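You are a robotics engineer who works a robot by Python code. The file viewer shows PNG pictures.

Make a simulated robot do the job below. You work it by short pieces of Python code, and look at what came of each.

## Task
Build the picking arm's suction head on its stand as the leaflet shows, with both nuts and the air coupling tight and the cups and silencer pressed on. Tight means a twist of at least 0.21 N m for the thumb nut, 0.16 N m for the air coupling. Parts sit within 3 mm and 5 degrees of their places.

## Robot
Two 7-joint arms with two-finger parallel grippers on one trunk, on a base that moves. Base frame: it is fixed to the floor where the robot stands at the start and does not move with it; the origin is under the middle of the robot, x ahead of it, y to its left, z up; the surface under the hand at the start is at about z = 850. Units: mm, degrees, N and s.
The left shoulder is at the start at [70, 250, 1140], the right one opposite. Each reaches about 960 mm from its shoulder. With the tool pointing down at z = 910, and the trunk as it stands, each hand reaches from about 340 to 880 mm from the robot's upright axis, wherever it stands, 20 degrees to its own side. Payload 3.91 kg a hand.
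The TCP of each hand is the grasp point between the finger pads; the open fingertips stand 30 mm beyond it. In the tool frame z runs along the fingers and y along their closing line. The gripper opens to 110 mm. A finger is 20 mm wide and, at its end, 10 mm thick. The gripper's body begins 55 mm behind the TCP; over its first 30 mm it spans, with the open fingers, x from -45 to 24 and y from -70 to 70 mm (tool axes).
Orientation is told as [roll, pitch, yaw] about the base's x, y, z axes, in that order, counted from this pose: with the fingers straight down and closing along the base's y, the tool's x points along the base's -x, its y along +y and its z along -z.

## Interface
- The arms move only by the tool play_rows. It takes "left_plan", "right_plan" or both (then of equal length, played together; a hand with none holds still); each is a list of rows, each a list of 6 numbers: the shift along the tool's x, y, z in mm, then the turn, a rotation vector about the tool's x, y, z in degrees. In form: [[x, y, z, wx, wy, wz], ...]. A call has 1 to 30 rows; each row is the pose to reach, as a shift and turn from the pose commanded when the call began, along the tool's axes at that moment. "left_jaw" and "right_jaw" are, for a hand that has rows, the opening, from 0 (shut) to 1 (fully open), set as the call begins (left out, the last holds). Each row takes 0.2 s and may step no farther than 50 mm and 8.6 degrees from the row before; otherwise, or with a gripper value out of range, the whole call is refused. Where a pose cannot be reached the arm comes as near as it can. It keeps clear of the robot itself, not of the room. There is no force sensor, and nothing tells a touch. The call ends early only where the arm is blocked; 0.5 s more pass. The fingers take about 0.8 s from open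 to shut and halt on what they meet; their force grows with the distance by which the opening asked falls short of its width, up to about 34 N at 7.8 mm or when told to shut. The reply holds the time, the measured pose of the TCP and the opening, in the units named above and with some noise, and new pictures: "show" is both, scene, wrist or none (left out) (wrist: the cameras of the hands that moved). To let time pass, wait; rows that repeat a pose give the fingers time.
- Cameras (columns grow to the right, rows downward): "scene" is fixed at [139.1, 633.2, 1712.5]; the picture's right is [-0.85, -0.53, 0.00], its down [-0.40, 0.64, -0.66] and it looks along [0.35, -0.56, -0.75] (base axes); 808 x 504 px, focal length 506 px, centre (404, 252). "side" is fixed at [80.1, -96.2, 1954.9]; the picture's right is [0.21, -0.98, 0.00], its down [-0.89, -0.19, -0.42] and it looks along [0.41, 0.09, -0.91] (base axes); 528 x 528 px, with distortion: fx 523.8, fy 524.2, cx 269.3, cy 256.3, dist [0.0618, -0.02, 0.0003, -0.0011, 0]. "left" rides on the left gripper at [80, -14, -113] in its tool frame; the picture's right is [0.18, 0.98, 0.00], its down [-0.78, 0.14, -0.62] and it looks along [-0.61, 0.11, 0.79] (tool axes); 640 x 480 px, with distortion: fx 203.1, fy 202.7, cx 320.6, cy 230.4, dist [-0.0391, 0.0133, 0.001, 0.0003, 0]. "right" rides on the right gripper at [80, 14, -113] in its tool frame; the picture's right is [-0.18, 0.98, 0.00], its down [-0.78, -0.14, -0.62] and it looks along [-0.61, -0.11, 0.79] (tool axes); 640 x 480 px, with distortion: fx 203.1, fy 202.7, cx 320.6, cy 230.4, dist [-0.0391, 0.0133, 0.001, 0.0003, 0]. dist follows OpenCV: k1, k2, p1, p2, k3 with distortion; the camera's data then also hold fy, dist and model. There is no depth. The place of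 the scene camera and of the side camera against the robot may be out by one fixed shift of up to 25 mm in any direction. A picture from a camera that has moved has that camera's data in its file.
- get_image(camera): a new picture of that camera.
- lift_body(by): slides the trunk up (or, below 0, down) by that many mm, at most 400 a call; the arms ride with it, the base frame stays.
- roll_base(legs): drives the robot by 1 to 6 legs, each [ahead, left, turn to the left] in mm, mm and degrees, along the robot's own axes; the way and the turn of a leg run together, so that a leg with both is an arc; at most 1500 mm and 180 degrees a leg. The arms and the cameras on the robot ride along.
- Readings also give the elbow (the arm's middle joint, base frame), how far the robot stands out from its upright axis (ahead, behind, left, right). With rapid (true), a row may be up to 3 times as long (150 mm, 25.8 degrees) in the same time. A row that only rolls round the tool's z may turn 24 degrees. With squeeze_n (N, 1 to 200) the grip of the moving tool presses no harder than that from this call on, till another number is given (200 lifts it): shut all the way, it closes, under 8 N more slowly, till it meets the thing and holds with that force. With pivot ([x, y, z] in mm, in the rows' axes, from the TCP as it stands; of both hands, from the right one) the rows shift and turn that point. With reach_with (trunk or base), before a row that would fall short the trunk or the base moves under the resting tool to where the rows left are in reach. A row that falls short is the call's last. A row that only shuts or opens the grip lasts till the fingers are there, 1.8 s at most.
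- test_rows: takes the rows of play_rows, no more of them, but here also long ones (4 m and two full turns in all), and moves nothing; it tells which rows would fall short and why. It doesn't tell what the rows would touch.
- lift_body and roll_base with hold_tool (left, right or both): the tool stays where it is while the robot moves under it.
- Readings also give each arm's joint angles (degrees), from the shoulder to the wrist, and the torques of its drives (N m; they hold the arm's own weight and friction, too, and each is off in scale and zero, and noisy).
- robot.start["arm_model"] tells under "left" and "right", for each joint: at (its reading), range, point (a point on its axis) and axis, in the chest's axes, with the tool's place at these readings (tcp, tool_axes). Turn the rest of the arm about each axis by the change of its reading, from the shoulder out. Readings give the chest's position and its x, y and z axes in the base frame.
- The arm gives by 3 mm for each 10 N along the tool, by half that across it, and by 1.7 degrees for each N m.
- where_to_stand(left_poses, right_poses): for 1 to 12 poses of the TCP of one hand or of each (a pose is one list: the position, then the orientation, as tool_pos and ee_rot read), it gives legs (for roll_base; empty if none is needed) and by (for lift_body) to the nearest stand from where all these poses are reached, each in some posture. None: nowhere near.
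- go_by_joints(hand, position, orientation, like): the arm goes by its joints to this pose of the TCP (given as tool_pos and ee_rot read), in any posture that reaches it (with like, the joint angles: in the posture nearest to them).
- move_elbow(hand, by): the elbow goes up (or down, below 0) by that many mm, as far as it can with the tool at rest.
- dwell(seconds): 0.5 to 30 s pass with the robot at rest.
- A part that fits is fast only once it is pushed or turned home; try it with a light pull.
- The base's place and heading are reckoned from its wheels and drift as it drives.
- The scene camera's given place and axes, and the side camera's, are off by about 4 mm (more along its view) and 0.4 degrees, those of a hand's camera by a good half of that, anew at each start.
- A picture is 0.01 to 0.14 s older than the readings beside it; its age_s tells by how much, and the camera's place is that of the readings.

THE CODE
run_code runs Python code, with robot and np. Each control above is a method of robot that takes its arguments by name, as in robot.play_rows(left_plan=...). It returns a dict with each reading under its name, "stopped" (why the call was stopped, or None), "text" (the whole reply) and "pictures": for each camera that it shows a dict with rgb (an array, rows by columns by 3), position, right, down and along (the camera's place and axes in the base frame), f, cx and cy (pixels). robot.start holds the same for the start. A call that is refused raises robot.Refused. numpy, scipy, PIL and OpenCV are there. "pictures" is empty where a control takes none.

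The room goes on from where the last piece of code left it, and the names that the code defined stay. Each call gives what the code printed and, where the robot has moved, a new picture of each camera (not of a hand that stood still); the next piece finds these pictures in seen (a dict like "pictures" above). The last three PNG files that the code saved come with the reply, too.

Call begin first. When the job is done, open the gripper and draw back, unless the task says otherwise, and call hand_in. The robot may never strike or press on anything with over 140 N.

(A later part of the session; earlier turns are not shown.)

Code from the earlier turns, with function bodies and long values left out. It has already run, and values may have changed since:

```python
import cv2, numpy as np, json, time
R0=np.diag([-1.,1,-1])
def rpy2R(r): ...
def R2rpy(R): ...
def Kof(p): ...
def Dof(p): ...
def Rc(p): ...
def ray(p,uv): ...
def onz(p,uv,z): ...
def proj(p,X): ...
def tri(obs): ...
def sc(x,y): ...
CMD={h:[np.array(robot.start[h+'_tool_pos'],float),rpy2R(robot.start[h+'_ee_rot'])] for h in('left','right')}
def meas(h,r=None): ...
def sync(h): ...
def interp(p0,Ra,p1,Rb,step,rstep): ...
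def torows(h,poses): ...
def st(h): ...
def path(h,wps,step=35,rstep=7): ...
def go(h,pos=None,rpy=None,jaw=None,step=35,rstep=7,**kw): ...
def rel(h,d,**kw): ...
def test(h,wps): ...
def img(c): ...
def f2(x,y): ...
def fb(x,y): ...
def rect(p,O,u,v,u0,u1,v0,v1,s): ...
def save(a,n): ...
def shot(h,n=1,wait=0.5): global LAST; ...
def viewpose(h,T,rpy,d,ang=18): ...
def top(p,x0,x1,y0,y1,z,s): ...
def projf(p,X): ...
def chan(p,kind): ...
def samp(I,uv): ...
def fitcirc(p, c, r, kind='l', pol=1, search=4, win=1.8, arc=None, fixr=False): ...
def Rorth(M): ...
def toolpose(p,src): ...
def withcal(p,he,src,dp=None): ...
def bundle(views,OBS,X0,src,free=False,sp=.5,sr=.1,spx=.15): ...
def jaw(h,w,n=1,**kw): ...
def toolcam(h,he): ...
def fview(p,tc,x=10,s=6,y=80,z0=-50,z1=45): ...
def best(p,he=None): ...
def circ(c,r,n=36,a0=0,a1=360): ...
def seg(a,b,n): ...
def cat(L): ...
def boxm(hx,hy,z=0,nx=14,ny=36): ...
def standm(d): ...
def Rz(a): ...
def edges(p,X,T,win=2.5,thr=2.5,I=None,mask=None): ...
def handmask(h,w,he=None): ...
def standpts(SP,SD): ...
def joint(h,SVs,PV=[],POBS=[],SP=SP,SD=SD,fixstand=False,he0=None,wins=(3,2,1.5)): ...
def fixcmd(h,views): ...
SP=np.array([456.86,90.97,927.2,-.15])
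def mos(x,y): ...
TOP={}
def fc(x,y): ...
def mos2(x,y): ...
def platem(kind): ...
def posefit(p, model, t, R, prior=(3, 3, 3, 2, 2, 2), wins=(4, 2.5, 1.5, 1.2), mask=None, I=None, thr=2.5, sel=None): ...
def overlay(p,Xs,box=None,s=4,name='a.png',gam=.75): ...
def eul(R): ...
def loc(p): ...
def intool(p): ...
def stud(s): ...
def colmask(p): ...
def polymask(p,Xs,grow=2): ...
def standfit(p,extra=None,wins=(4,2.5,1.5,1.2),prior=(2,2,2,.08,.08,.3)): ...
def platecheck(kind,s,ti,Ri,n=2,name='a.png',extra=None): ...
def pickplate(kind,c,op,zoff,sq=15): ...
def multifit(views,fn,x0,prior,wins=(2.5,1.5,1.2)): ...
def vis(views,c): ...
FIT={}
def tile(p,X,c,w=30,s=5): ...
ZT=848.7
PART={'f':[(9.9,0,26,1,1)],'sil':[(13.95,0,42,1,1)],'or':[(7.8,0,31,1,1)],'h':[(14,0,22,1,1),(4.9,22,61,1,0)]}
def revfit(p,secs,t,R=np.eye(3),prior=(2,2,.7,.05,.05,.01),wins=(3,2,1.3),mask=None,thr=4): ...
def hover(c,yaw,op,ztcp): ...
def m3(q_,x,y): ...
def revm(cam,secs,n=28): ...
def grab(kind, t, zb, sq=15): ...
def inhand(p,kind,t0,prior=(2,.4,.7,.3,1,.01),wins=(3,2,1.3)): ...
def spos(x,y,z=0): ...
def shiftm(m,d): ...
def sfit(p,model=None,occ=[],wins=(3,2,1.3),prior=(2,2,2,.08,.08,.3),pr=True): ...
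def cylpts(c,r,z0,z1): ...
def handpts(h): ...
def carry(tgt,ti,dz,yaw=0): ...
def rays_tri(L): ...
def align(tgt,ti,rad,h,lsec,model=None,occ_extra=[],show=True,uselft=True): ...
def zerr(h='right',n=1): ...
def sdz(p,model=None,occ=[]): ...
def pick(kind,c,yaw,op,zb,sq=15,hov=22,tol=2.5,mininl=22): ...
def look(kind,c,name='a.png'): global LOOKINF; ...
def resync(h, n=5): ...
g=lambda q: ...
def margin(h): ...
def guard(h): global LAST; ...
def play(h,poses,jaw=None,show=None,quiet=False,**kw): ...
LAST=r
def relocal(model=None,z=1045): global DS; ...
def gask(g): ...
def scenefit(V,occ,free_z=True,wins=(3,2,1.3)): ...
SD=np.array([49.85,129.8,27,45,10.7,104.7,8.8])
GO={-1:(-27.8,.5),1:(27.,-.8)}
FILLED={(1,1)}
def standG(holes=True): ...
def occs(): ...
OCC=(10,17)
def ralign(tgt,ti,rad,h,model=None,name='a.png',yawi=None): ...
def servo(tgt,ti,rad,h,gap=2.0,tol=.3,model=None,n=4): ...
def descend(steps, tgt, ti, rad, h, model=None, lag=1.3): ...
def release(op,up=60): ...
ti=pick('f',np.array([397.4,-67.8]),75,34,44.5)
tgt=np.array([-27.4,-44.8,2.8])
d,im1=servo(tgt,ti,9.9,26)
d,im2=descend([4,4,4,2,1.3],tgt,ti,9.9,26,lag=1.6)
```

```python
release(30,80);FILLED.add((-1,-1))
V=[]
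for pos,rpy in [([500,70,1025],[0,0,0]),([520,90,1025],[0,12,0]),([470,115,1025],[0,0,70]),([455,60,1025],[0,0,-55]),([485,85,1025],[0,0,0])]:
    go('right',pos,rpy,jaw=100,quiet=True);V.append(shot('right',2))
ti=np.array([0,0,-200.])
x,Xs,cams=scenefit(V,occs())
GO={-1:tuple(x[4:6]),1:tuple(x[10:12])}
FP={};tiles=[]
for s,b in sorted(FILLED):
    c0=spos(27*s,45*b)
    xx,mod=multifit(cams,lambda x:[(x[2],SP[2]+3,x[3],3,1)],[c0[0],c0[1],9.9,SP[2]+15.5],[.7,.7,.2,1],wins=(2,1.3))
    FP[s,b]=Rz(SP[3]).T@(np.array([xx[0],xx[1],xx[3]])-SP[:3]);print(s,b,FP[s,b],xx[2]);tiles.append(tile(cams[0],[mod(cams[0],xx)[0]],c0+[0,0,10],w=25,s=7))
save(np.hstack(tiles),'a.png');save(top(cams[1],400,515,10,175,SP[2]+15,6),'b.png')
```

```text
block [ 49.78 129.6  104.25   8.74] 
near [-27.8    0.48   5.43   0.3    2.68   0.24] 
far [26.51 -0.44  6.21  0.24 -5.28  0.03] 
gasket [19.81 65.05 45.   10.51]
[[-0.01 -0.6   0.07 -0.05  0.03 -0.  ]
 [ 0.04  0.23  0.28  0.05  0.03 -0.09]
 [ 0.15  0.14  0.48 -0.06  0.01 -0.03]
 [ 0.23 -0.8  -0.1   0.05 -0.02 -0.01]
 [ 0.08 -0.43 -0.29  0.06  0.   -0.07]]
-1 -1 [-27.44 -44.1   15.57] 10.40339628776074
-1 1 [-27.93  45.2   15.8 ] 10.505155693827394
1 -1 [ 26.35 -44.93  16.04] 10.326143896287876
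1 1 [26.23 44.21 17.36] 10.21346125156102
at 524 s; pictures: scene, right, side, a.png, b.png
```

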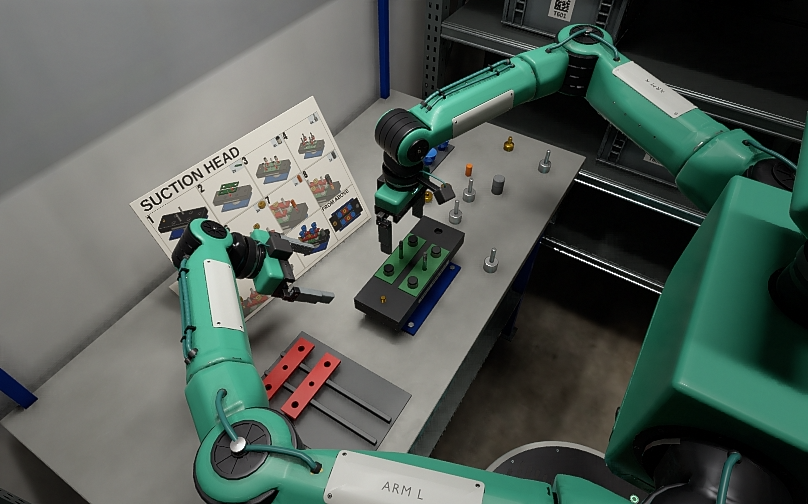

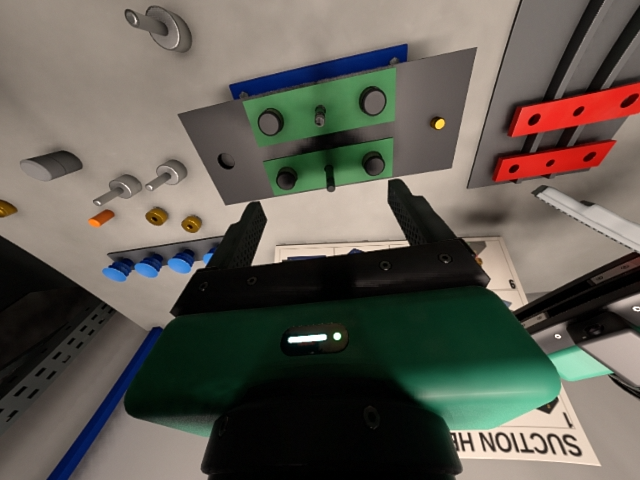

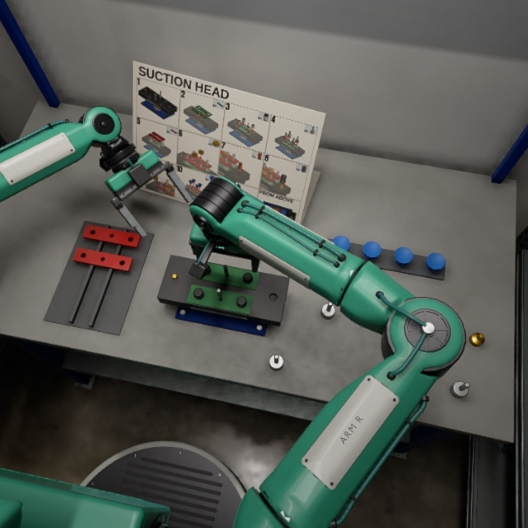

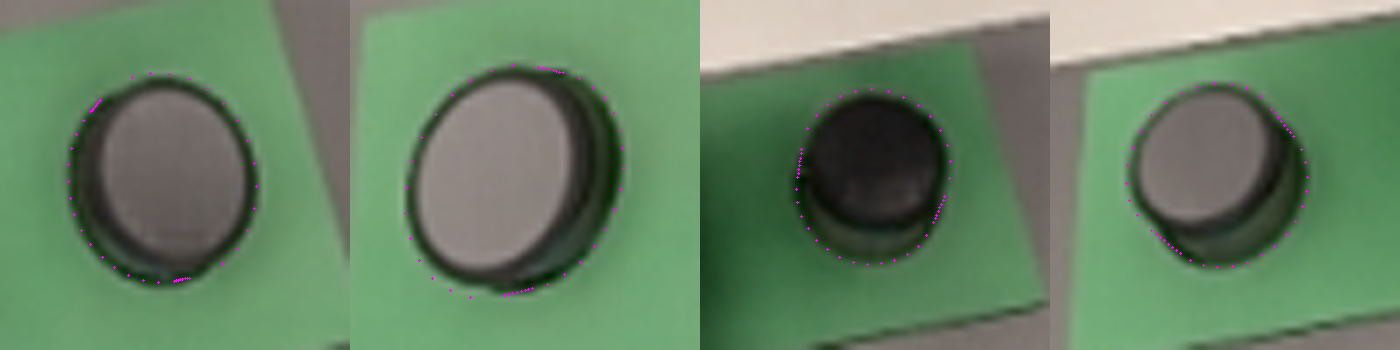

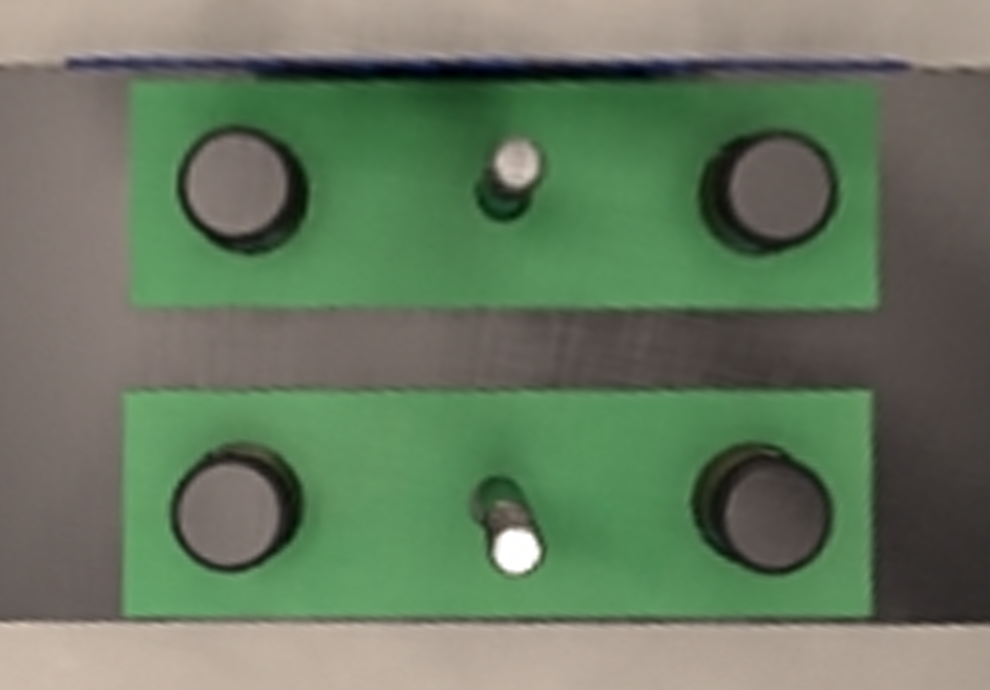

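```python
GO={-1:(-27.8,.5),1:(26.7,-.6)}
FP={(1,1):(26.6,44.5),(1,-1):(26.6,-45.3),(-1,1):(-27.6,45.3),(-1,-1):(-27.5,-44.6)}
PART['h']=[(14,.5,22,3,1),(4.9,24,60.3,3,0)]
def tile2(q,X,c): return tile(q,X,c,w=50,s=5)
ti=pick('h',FIT['hA'][:2],0,44,35,sq=20,hov=26)
```

```text
look [ 470.83 -130.5   851.07] d [-3.05  1.34  2.37] 68 43 [0.15 0.06 0.26] free-cmd [ 0.44 -1.28  0.03]
Traceback (most recent call last):
  File "code58", line 6, in <module>
    ti=pick('h',FIT['hA'][:2],0,44,35,sq=20,hov=26)
  File "code36", line 5, in pick
    assert np.linalg.norm(t[:2]-c[:2])<tol and LOOKINF['inl']>=mininl,'part not where expected'
           ^^^^^^^^^^^^^^^^^^^^^^^^^^^^^^^^^^^^^^^^^^^^^^^^^^^^^^^^^^
AssertionError: part not where expected
at 531 s; pictures: scene, right, side, c.png
```

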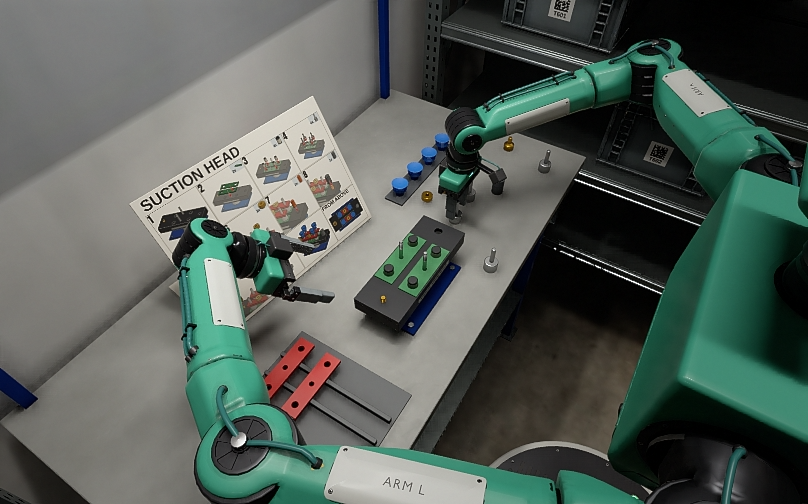

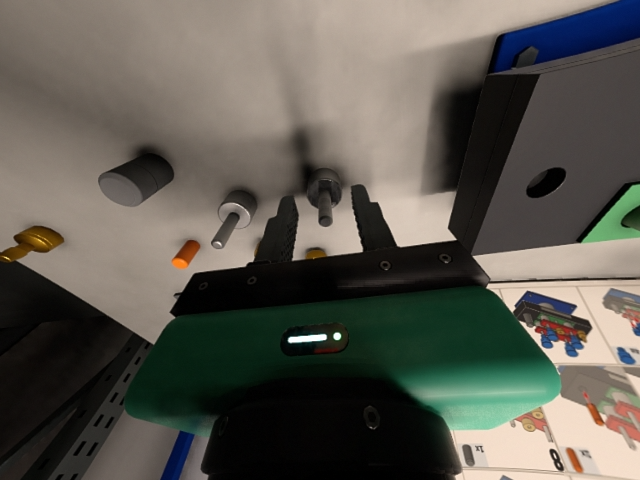

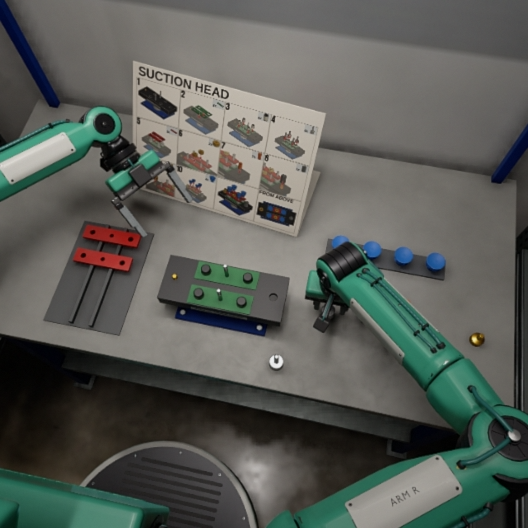

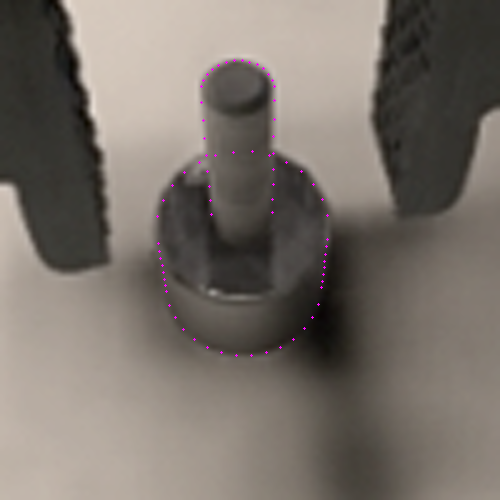

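```python
c=FIT['hA'][:2].copy();V=[shot('right',2)]
rel('right',[0,0,50],step=15,quiet=True)
for dpos,rpy in [([0,0,960],[0,0,60]),([0,0,960],[0,0,-60]),([70,-10,960],[0,0,0]),([-30,0,965],[0,-25,0]),([0,0,960],[0,0,0])]:
    go('right',[c[0]+dpos[0],c[1]+dpos[1],dpos[2]],rpy,jaw=70,quiet=True);V.append(shot('right',2))
VB=[best(p) for p in V]
xx,mod=multifit(VB,lambda x:[(x[2],x[3],x[4],3,1),(x[5],x[4]+3,x[6],3,0)],[c[0],c[1],14.2,849.3,871,5,909],[1,1,.5,1,2,.4,1.5],wins=(3,2,1.3));print(xx,c)
save(np.vstack([np.hstack([tile(q,[mod(q,xx)[0]],[c[0],c[1],880],w=45,s=5.5) for q in VB[i:i+3]]) for i in(0,3)]),'a.png')
print([p['free'][0]-p['cmd'][0] for p in V])
```

```text
[ 473.12 -131.54   14.27  846.6   870.89    4.83  908.23] [ 473.88 -131.85]
[array([ 0.39, -1.23,  0.03]), array([ 1.49, -1.08,  0.33]), array([ 0.99, -0.31, -0.08]), array([ 0.96, -0.68, -0.27]), array([ 0.83, -2.08, -0.2 ]), array([ 0.23, -0.85, -1.55])]
at 553 s; pictures: scene, right, side, a.png
```

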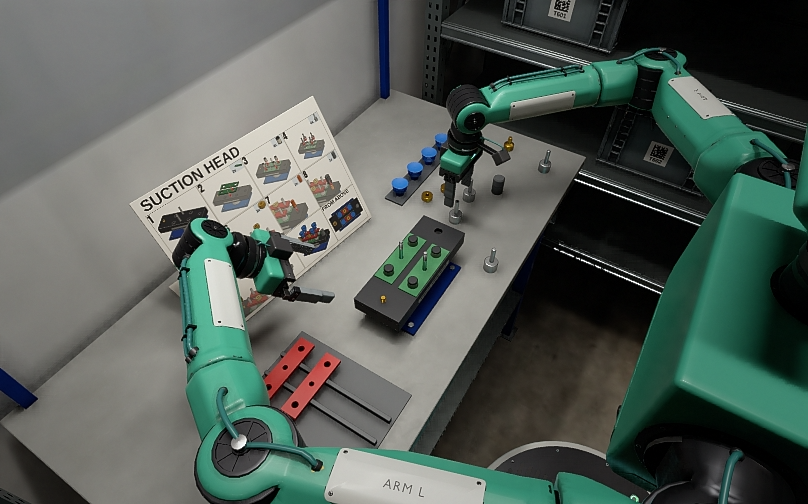

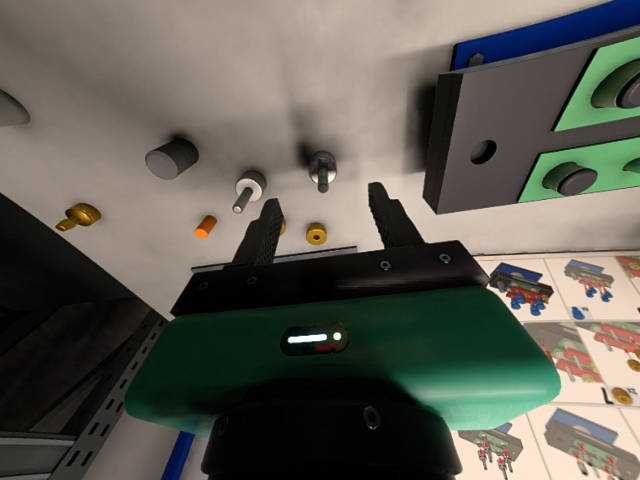

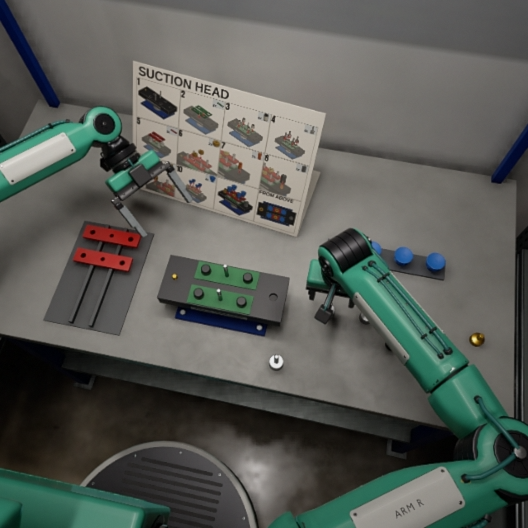

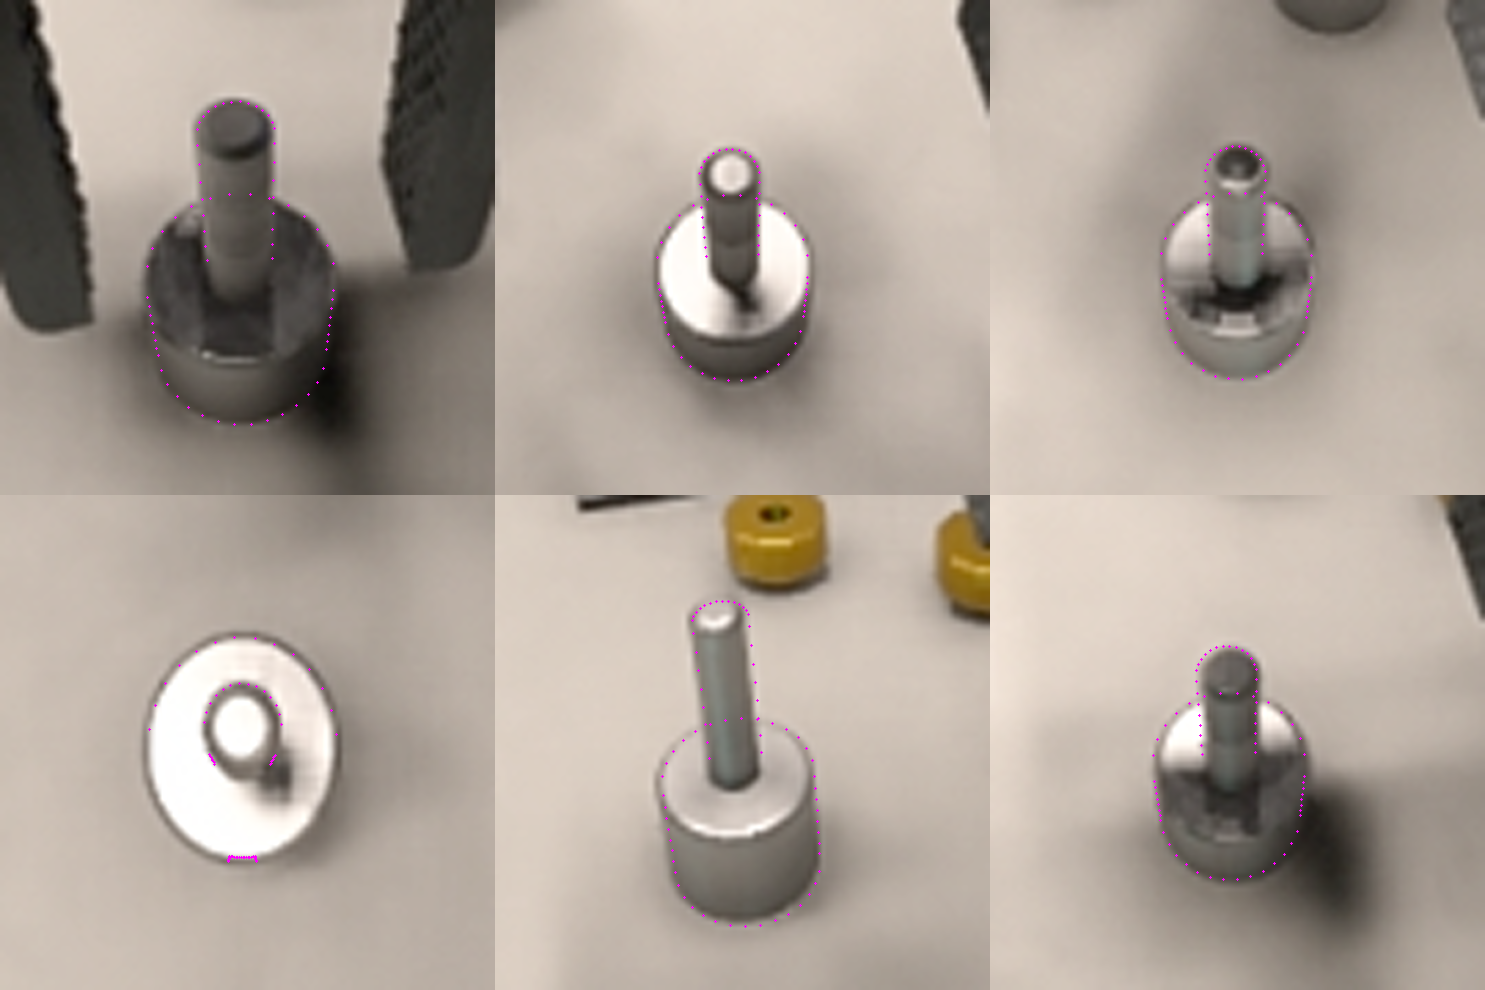

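```python
PART['h']=[(14.45,-1,22,3,1),(4.9,25,59.7,3,0)]
ZPRIOR=.15
def look(kind,c,name='a.png'):
    global LOOKINF
    p=shot('right',2);q=loc(p);dz=-.5*(p['free'][0]-p['cmd'][0])[2]
    t,R,inf=revfit(q,PART[kind],[c[0],c[1],ZT+.2+dz],mask=handmask('right',p['w']),prior=(2,2,ZPRIOR,.05,.05,.01));LOOKINF=inf
    print('look',t,'d',t-[c[0],c[1],ZT],inf['n'],inf['inl'],inf['sd'][:3],'free-cmd',p['free'][0]-p['cmd'][0])
    return t,tile(q,[inf['X']],t+[0,0,15],w=50,s=5)
def inhand(p,kind,t0,prior=None,wins=(3,2,1.3)):
    q=intool(p);ti,Ri,inf=revfit(q,PART[kind],t0,R0.T,prior=prior or (2,.4,ZPRIOR,.3,.5,.01),wins=wins,mask=None)
    print('inhand',ti,eul(Ri@R0),inf['n'],inf['inl'],inf['sd'][:3],'w',p['w']);return ti,Ri,tile(q,[inf['X']],ti-[0,0,15],w=50,s=5)
FIT['hA'][:2]=[472.9,-131.5]
ti=pick('h',FIT['hA'][:2],0,44,35,sq=20,hov=26)
assert 26<LAST['right_width']<31
tgt=np.array([*FP[1,1],16.])
carry(spos(*tgt),ti,6)
d,im1=servo(tgt,ti,14.5,62,gap=3)
pl=shot('left',3);ql=loc(pl);im2=tile(ql,[],spos(*tgt),w=40,s=7.5)
save(np.hstack([im1,im2]),'a.png')
```

```text
look [ 472.43 -131.67  849.08] d [-0.47 -0.17  0.38] 68 55 [0.1  0.05 0.13] free-cmd [ 1.2  -0.63 -0.23]
r t 561.5 pos [ 472.9 -132.8  883.5] rpy [ 0.1 -0.2 -0.1] err [ 0.47 -1.13 -0.58] [ 0.1 -0.2 -0.1] w 28.8
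inhand [-0.01  0.04 34.88] [0.09 0.56 0.  ] 70 54 [0.1  0.06 0.14] w 28.8
inhand [ 0.04 -0.05 34.79] [0.2  0.54 0.  ] 67 55 [0.1  0.06 0.14] w 28.8
  stand r d [-0.49  0.7  -0.1 ] [-0.05  0.05 -0.04] 199 161 [0.02 0.05 0.05]
  move [-0.63  0.75 -6.16]
  stand r d [-0.49  0.55 -0.04] [-0.03  0.03 -0.04] 194 154 [0.02 0.05 0.05]
  move [-0.12 -0.04 -2.92]
at 573 s; pictures: scene, right, side, c.png, a.png
```

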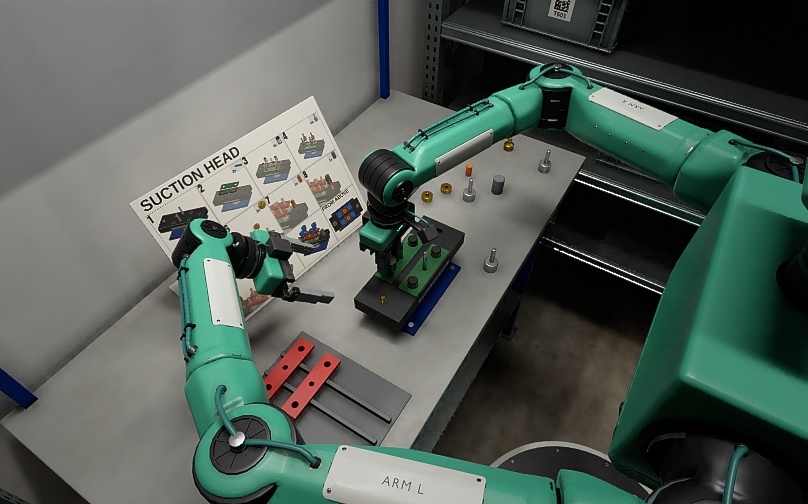

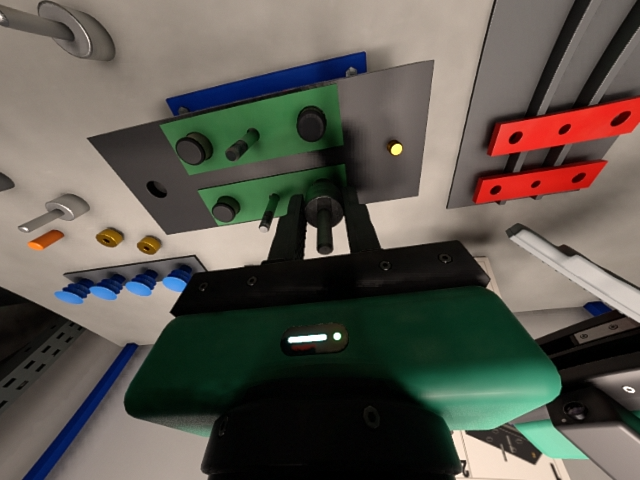

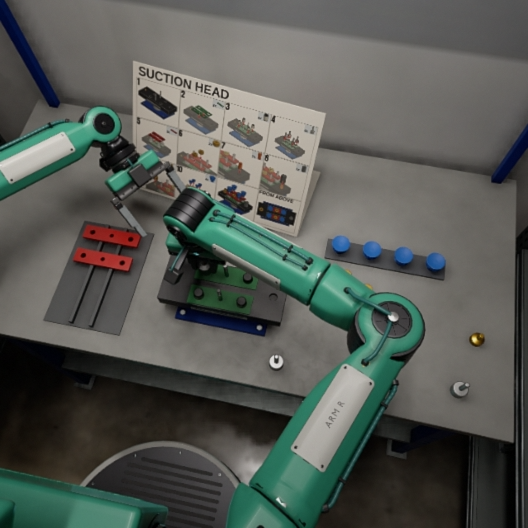

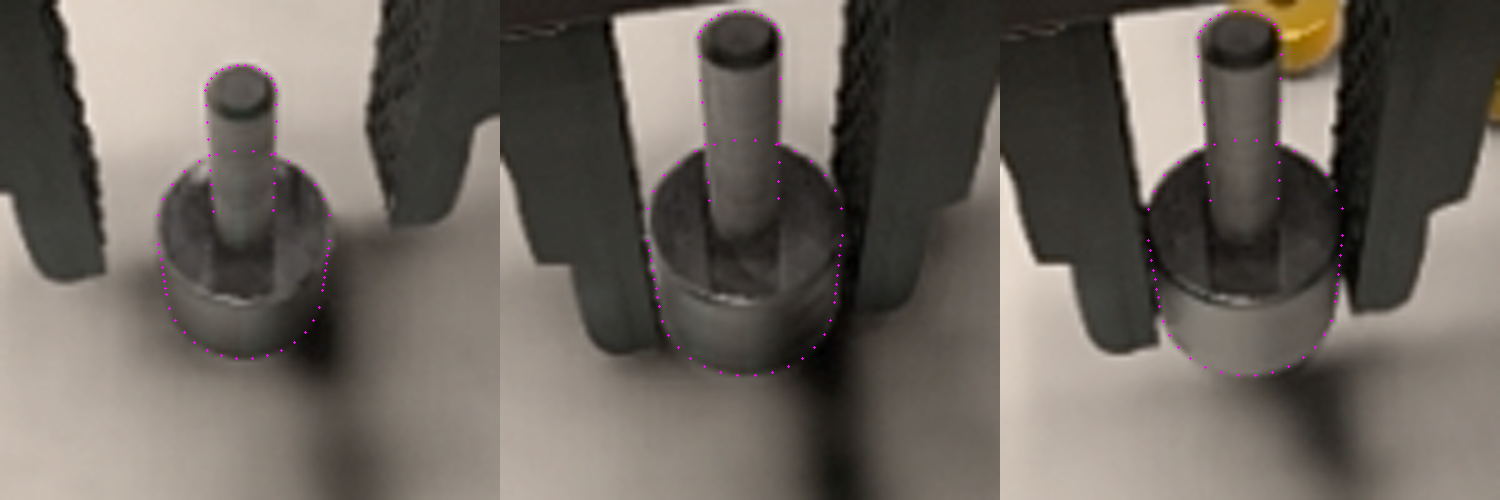

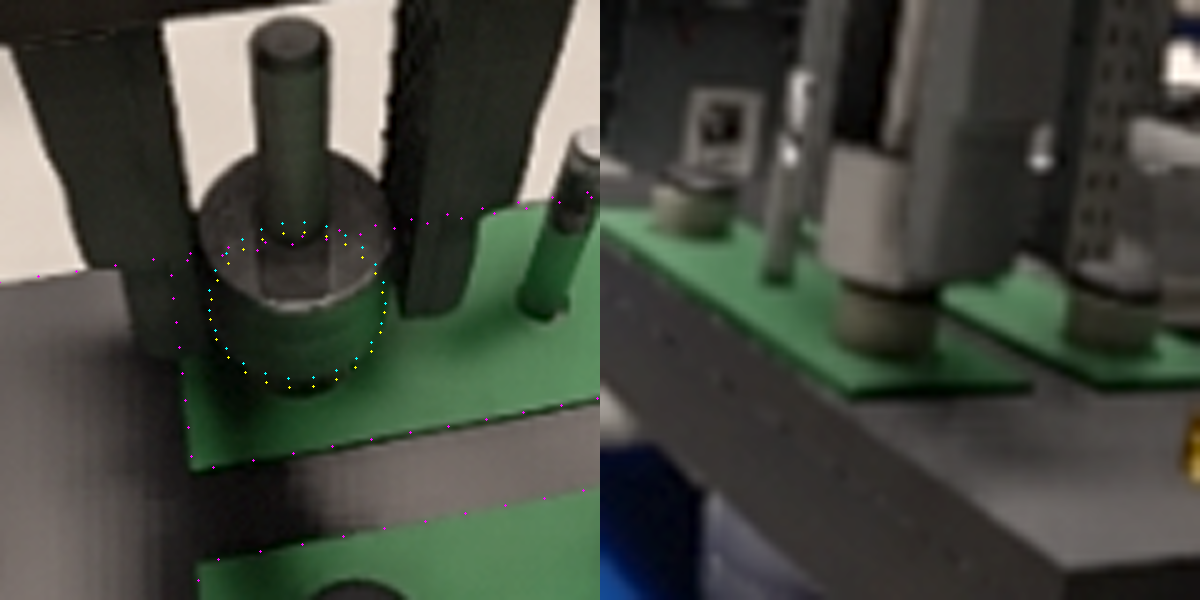

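```python
d,im2=descend([4,4,4,2,1.5,1],tgt,ti,14.5,62,lag=1.3)
p=shot('right',2);inhand(p,'h',ti)
pl=shot('left',3);ql=loc(pl);im3=tile(ql,[],spos(*tgt),w=40,s=7.5)
save(np.hstack([im2,im3]),'a.png')
```

```text
stand r d [-0.52  0.65 -0.08] [-0.03  0.03 -0.02] 196 157 [0.02 0.05 0.05]
  move [-0.15  0.07 -2.96]
  stand r d [-0.45  0.66 -0.39] [-0.03  0.01  0.02] 194 156 [0.02 0.05 0.05]
  move [-0.15  0.1   0.75]
     depth 0.75 lag 0.3 tq [24.72, -1.12, 10.91, 0.65, 0.43, -0.08, 0.0]
  stand r d [-0.51  0.69 -0.36] [-0.01  0.04 -0.06] 194 157 [0.02 0.05 0.05]
  move [-0.11  0.07  4.77]
     depth 4.77 lag 0.27 tq [25.19, -1.78, 10.92, 0.34, 0.4, -0.04, -0.05]
  stand r d [-0.51  0.84 -0.47] [-0.08  0.02 -0.  ] 193 157 [0.02 0.04 0.05]
  move [-0.13  0.3   8.62]
     depth 8.62 lag 0.42 tq [25.08, -0.71, 10.55, 0.58, 0.5, -0.11, 0.01]
  stand r d [ 0.42  1.45 -0.33] [-0.02  0.04  0.03] 188 146 [0.02 0.05 0.04]
  move [ 0.77  0.89 10.79]
     depth 10.79 lag 0.25 tq [24.77, -1.26, 10.44, 0.95, 0.47, -0.06, 0.01]
  stand r d [-0.18  1.61  0.  ] [-0.05  0.03 -0.05] 193 154 [0.02 0.05 0.05]
  move [ 0.22  1.02 12.61]
     depth 12.61 lag -0.07 tq [24.48, -1.14, 10.7, 1.45, 0.56, -0.08, 0.0]
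  stand r d [ 0.02  1.41 -1.02] [-0.07  0.04 -0.08] 188 152 [0.02 0.05 0.04]
  move [ 0.45  0.81 12.57]
     depth 12.57 lag 0.97 tq [23.24, -2.13, 9.28, 0.85, 0.62, -0.04, -0.01]
inhand [-0.12 -0.14 34.83] [0.24 0.46 0.  ] 55 46 [0.1  0.08 0.14] w 28.8
at 582 s; pictures: scene, right, side, a.png
```

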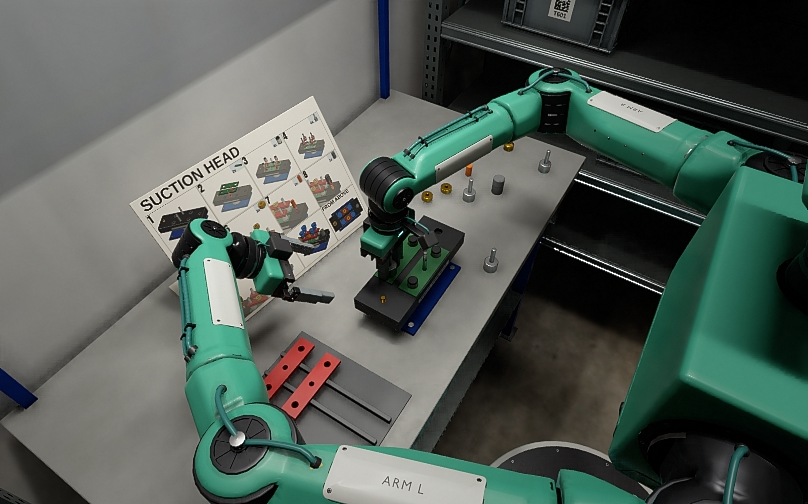

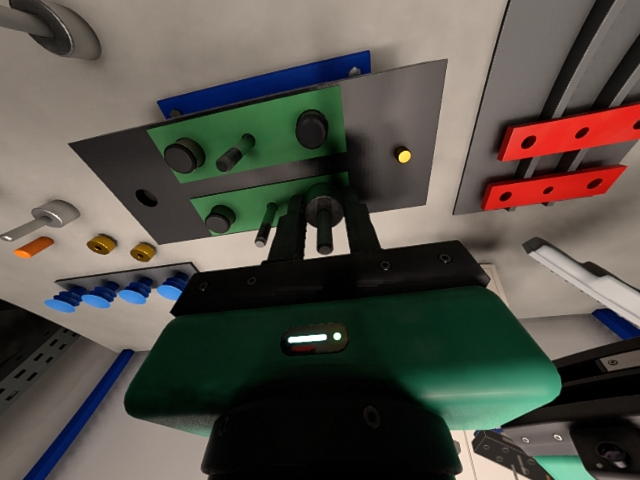

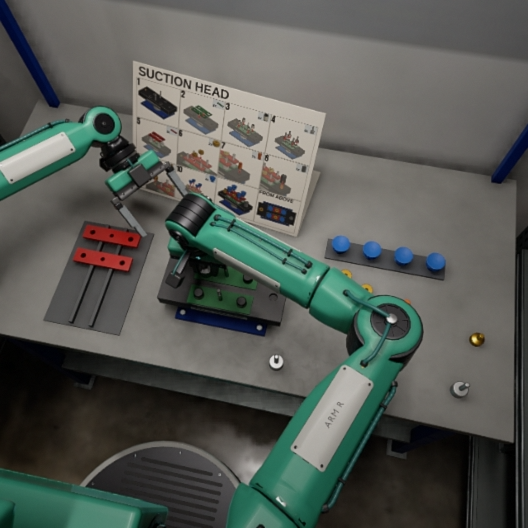

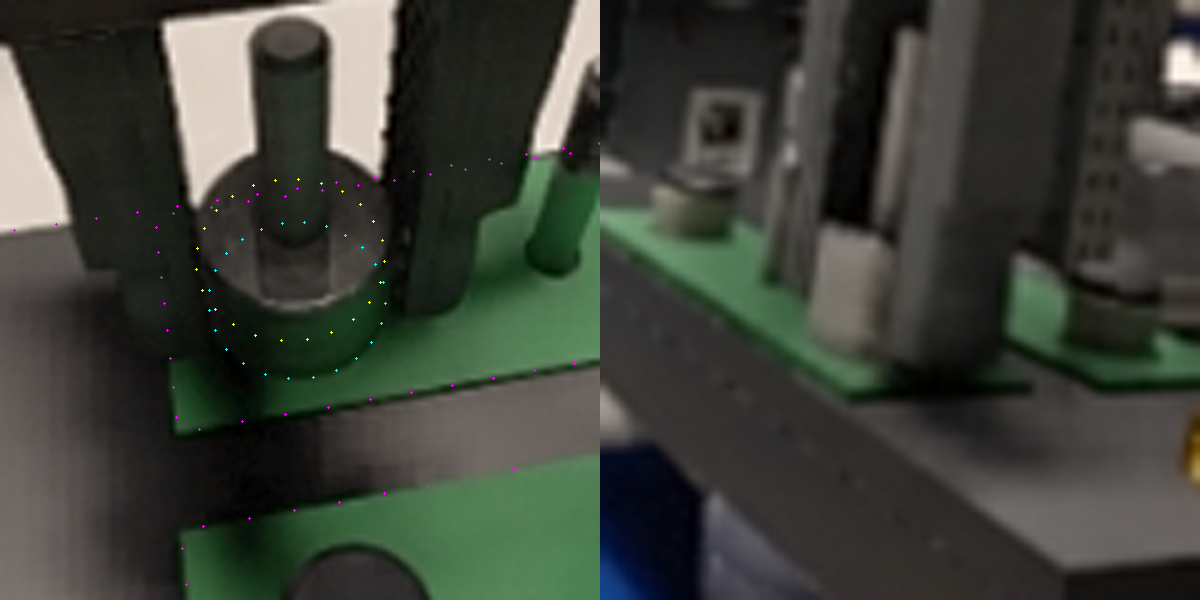

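```python
def carry(tgt,ti,dz,yaw=0,zb=1012):
    R=rpy2R([0,0,yaw]);tcp=np.array(tgt)+[0,0,dz]-R@ti;z=max(CMD['right'][0][2],zb+ti[2],tcp[2]+20)
    go('right',[*CMD['right'][0][:2],z],None,quiet=True)
    go('right',[tcp[0],tcp[1],z],R,quiet=True)
    go('right',tcp+[0,0,12],step=20,quiet=True);go('right',tcp,step=6,quiet=True)
HOLD=set()
def occs():
    return [cylpts(spos(27*s,45*b),*((15,0,26) if (s,b) in HOLD else (10,0,17))) for s,b in FILLED]+[cylpts(spos(27*s,45*b),5,20,64) for s,b in HOLD]
def centre(s,b):
    tg=np.array([26.9*s,45.*b,16.])
    d,_=ralign(tg,ti,14.5,62,name=None)
    if np.hypot(d[0],d[1])>.45:
        rel('right',[0,0,1.2],quiet=True);rel('right',[*np.clip(d[:2],-1,1)*.9,0],quiet=True);d,_=ralign(tg,ti,14.5,62,name=None)
centre(1,1);release(40,80);HOLD.add((1,1))
def doholder(key,s,b,yaw=0):
    global ti
    ti=pick('h',FIT[key][:2],yaw,44,35,sq=20,hov=26,tol=3)
    assert 26<LAST['right_width']<31
    tgt=np.array([*FP[s,b],16.])
    carry(spos(*tgt),ti,6)
    d,im1=servo(tgt,ti,14.5,62,gap=3,tol=.4)
    d,im2=descend([4,4,4,2,1.5,.8],tgt,ti,14.5,62,lag=1.4)
    pl=shot('left',3);ql=loc(pl);im3=tile(ql,[],spos(*tgt),w=40,s=7.5)
    save(np.hstack([im1,im2,im3]),'a.png');return d
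d=doholder('hB',1,-1)
```

```text
stand r d [ 0.02  1.41 -1.  ] [-0.07  0.04 -0.09] 186 153 [0.02 0.05 0.05]
  move [ 0.75  1.31 12.59]
  stand r d [0.07 0.86 0.22] [-0.05  0.04 -0.01] 191 153 [0.02 0.05 0.04]
  move [ 0.05 -0.1  12.63]
look [ 480.14 -215.53  849.5 ] d [-0.11  0.09  0.8 ] 67 45 [0.1  0.05 0.13] free-cmd [-0.82 -0.32 -0.91]
r t 598.1 pos [ 480.5 -216.9  884.6] rpy [-0.2  0.  -0.2] err [ 0.36 -1.37  0.1 ] [-0.2  0.  -0.2] w 28.9
inhand [ 1.33  0.16 34.96] [0.01 0.03 0.  ] 69 47 [0.1  0.06 0.14] w 28.9
inhand [ 1.41  0.19 34.9 ] [-0.    0.09 -0.  ] 68 50 [0.1  0.06 0.14] w 28.9
  stand r d [ 0.45  0.62 -0.54] [ 0.17  0.04 -0.07] 198 140 [0.02 0.05 0.05]
  move [ 0.55  0.73 -6.69]
  stand r d [0.46 0.9  0.05] [ 0.3   0.08 -0.06] 195 128 [0.02 0.06 0.05]
  move [ 0.11  0.34 -2.53]
  stand r d [0.41 0.89 0.  ] [ 0.27  0.08 -0.06] 196 126 [0.02 0.05 0.05]
  move [ 0.06  0.36 -2.56]
  stand r d [ 0.23  0.23 -0.77] [ 0.17  0.05 -0.03] 195 149 [0.02 0.05 0.04]
  move [-0.12 -0.28  0.76]
     depth 0.76 lag 0.69 tq [23.92, -0.06, 10.88, 0.82, 0.47, -0.09, -0.05]
  stand r d [ 0.15  0.53 -0.64] [-0.06  0.06 -0.09] 193 156 [0.02 0.05 0.04]
  move [-0.24  0.06  5.07]
     depth 5.07 lag 0.37 tq [22.61, 0.01, 10.97, 0.41, 0.45, -0.12, 0.0]
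  stand r d [-0.21  0.86 -0.88] [-0.03  0.07 -0.05] 193 142 [0.02 0.05 0.04]
  move [-0.54  0.41  8.81]
     depth 8.81 lag 0.64 tq [23.21, -1.05, 10.67, 0.08, 0.42, -0.07, 0.03]
  stand r d [ 0.13  0.83 -0.25] [-0.07  0.05 -0.02] 191 143 [0.02 0.05 0.04]
  move [-0.19  0.43 11.48]
     depth 11.48 lag -0.03 tq [24.02, -0.85, 10.63, 0.3, 0.46, -0.12, -0.03]
  stand r d [ 0.23  1.05 -1.23] [-0.06  0.03 -0.06] 188 138 [0.02 0.05 0.04]
  move [-0.13  0.56 12.  ]
     depth 12.0 lag 0.95 tq [22.3, 0.38, 8.98, 0.0, 0.25, -0.24, -0.01]
  stand r d [ 0.24  1.14 -1.99] [-0.04  0.03 -0.06] 190 140 [0.02 0.05 0.04]
  move [-0.14  0.57 12.02]
     depth 12.02 lag 1.73 tq [21.26, -0.19, 8.1, 0.65, 0.27, -0.32, -0.07]
at 617 s; pictures: scene, right, side, c.png, a.png
```

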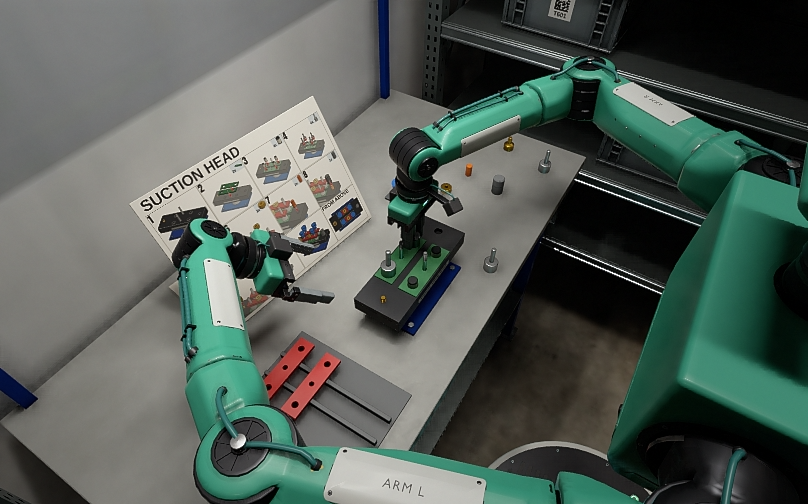

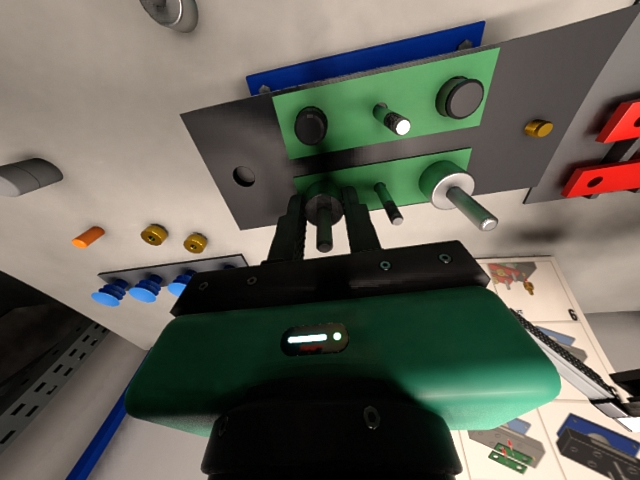

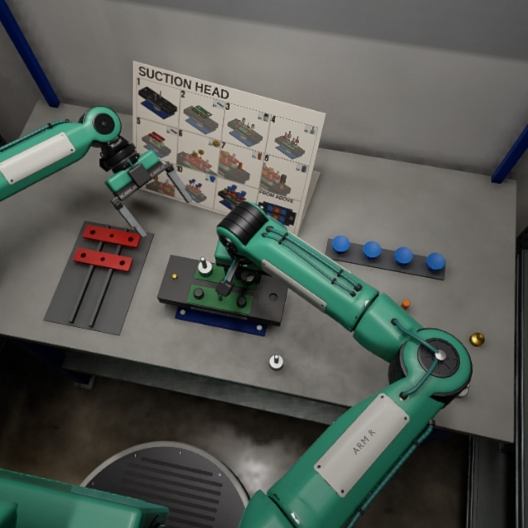

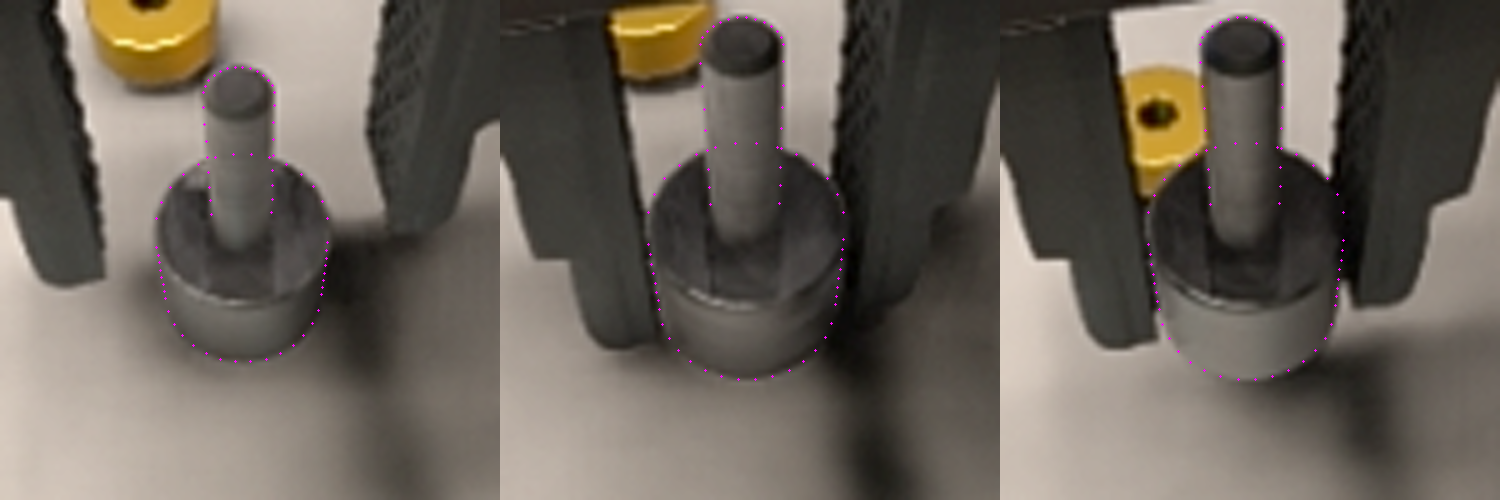

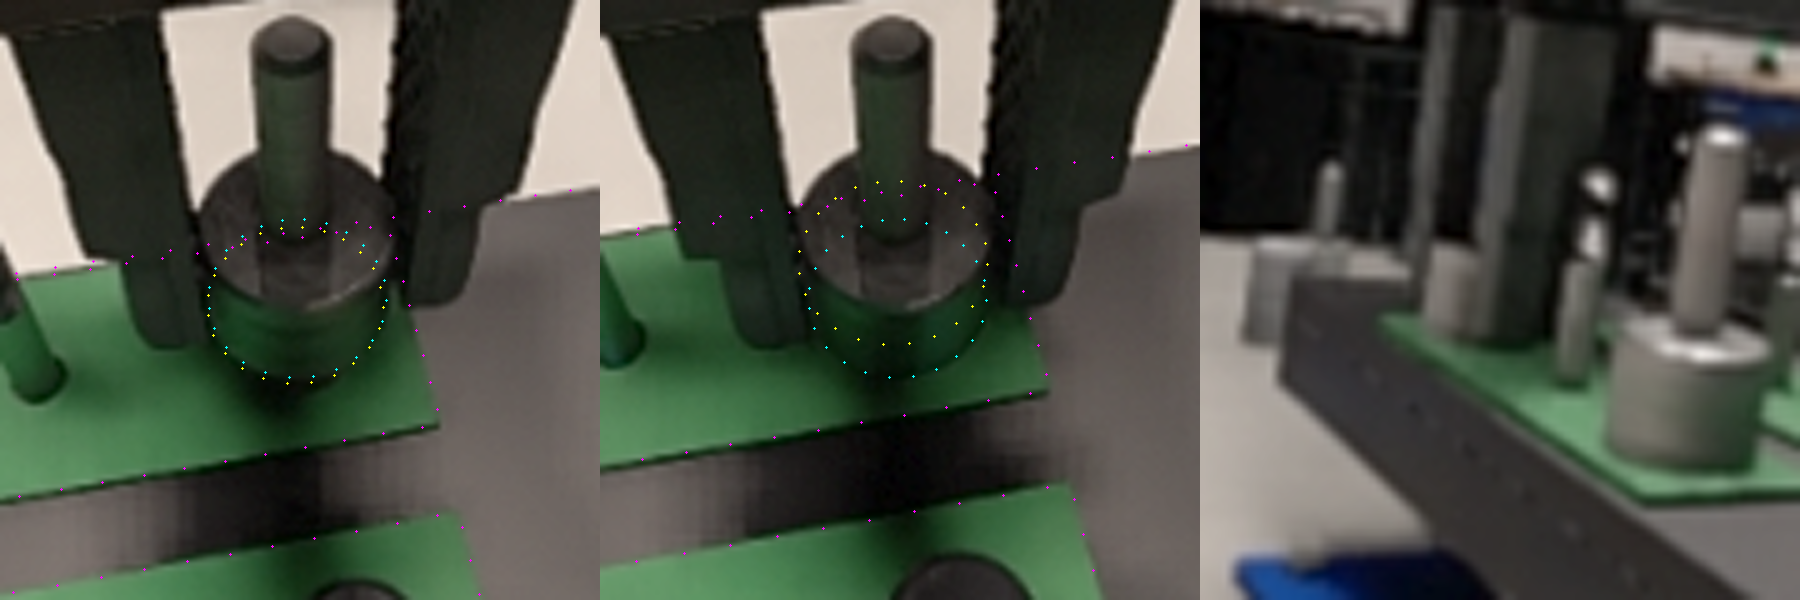

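```python
rel('right',[0,0,.7],quiet=True);centre(1,-1);release(40,80);HOLD.add((1,-1))
FIT['hD'][:2]=(FIT['hD'][:2]+TOP['hD'][:2])/2
d=doholder('hD',-1,1)
```

```text
stand r d [ 0.18  1.42 -1.3 ] [-0.06  0.02 -0.06] 190 148 [0.02 0.05 0.04]
  move [ 0.1   1.21 12.03]
  stand r d [-0.04  1.85 -0.04] [-0.02  0.05 -0.06] 191 151 [0.02 0.05 0.04]
  move [-0.19  0.78 12.04]
look [ 362.78 -416.85  849.5 ] d [-1.32 -0.09  0.8 ] 71 42 [0.09 0.05 0.13] free-cmd [ 0.54 -0.34 -0.83]
r t 640.1 pos [ 364.6 -418.8  884.4] rpy [ 0.  -0.1 -0.3] err [ 1.82 -1.95 -0.1 ] [-0.  -0.1 -0.3] w 29.0
inhand [-0.21  0.17 34.84] [-0.28  0.46 -0.  ] 70 49 [0.1  0.06 0.14] w 29.0
inhand [-0.27  0.12 34.7 ] [-0.21  0.26 -0.  ] 64 50 [0.1  0.07 0.14] w 29.0
  stand r d [-0.98  0.37 -0.07] [ 0.06  0.07 -0.12] 143 125 [0.04 0.06 0.07]
  move [-1.06  0.41 -5.99]
  stand r d [-1.53  0.37 -1.14] [ 0.08  0.05 -0.14] 143 126 [0.04 0.06 0.07]
  move [-0.69  0.05 -4.06]
  stand r d [-0.98  0.6  -1.19] [ 0.03  0.09 -0.13] 139 126 [0.04 0.06 0.07]
  move [ 0.45  0.27 -3.07]
  stand r d [-0.6   0.81 -1.28] [ 0.03  0.08 -0.12] 139 124 [0.04 0.06 0.07]
  move [ 0.45  0.24 -3.1 ]
  stand r d [-1.16  0.7  -0.36] [ 0.06  0.08 -0.12] 142 126 [0.04 0.06 0.06]
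  move [-0.49 -0.1  -2.05]
  stand r d [-1.18  0.71 -0.36] [ 0.06  0.08 -0.12] 142 124 [0.04 0.06 0.06]
  move [-0.51 -0.09 -2.05]
  stand r d [-1.18  0.76 -0.71] [ 0.05  0.1  -0.11] 140 124 [0.04 0.06 0.06]
  move [-0.52 -0.04  1.61]
     depth 1.61 lag 0.34 tq [22.64, -1.14, 9.82, 1.2, 0.37, -0.07, -0.06]
  stand r d [-0.82  0.61 -0.05] [ 0.05  0.07 -0.14] 137 114 [0.04 0.07 0.07]
  move [-0.15 -0.17  6.25]
     depth 6.25 lag -0.3 tq [22.97, -1.62, 9.67, 1.48, 0.44, -0.03, 0.1]
  stand r d [-0.91  1.08 -0.26] [ 0.1 -0.  -0.1] 126 114 [0.04 0.06 0.06]
  move [-0.29  0.26 10.04]
     depth 10.04 lag -0.09 tq [22.98, -1.93, 10.26, 1.45, 0.49, -0.1, -0.07]
  stand r d [-0.95  0.15 -0.8 ] [ 0.08  0.02 -0.1 ] 131 118 [0.04 0.07 0.06]
  move [-0.32 -0.65 11.5 ]
     depth 11.5 lag 0.45 tq [23.22, -0.62, 10.18, 1.81, 0.48, -0.02, -0.04]
  stand r d [-1.2   1.03 -1.35] [ 0.06  0.03 -0.09] 128 111 [0.04 0.06 0.06]
  move [-0.53  0.22 12.43]
     depth 12.43 lag 1.02 tq [21.94, -0.78, 9.43, 1.78, 0.4, -0.13, -0.03]
  stand r d [-1.12  0.99 -2.19] [ 0.07  0.03 -0.08] 127 109 [0.04 0.06 0.06]
  move [-0.49  0.18 12.4 ]
     depth 12.4 lag 1.85 tq [21.73, -1.25, 9.14, 2.22, 0.56, 0.03, -0.05]
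at 670 s; pictures: scene, right, side, c.png, a.png
```

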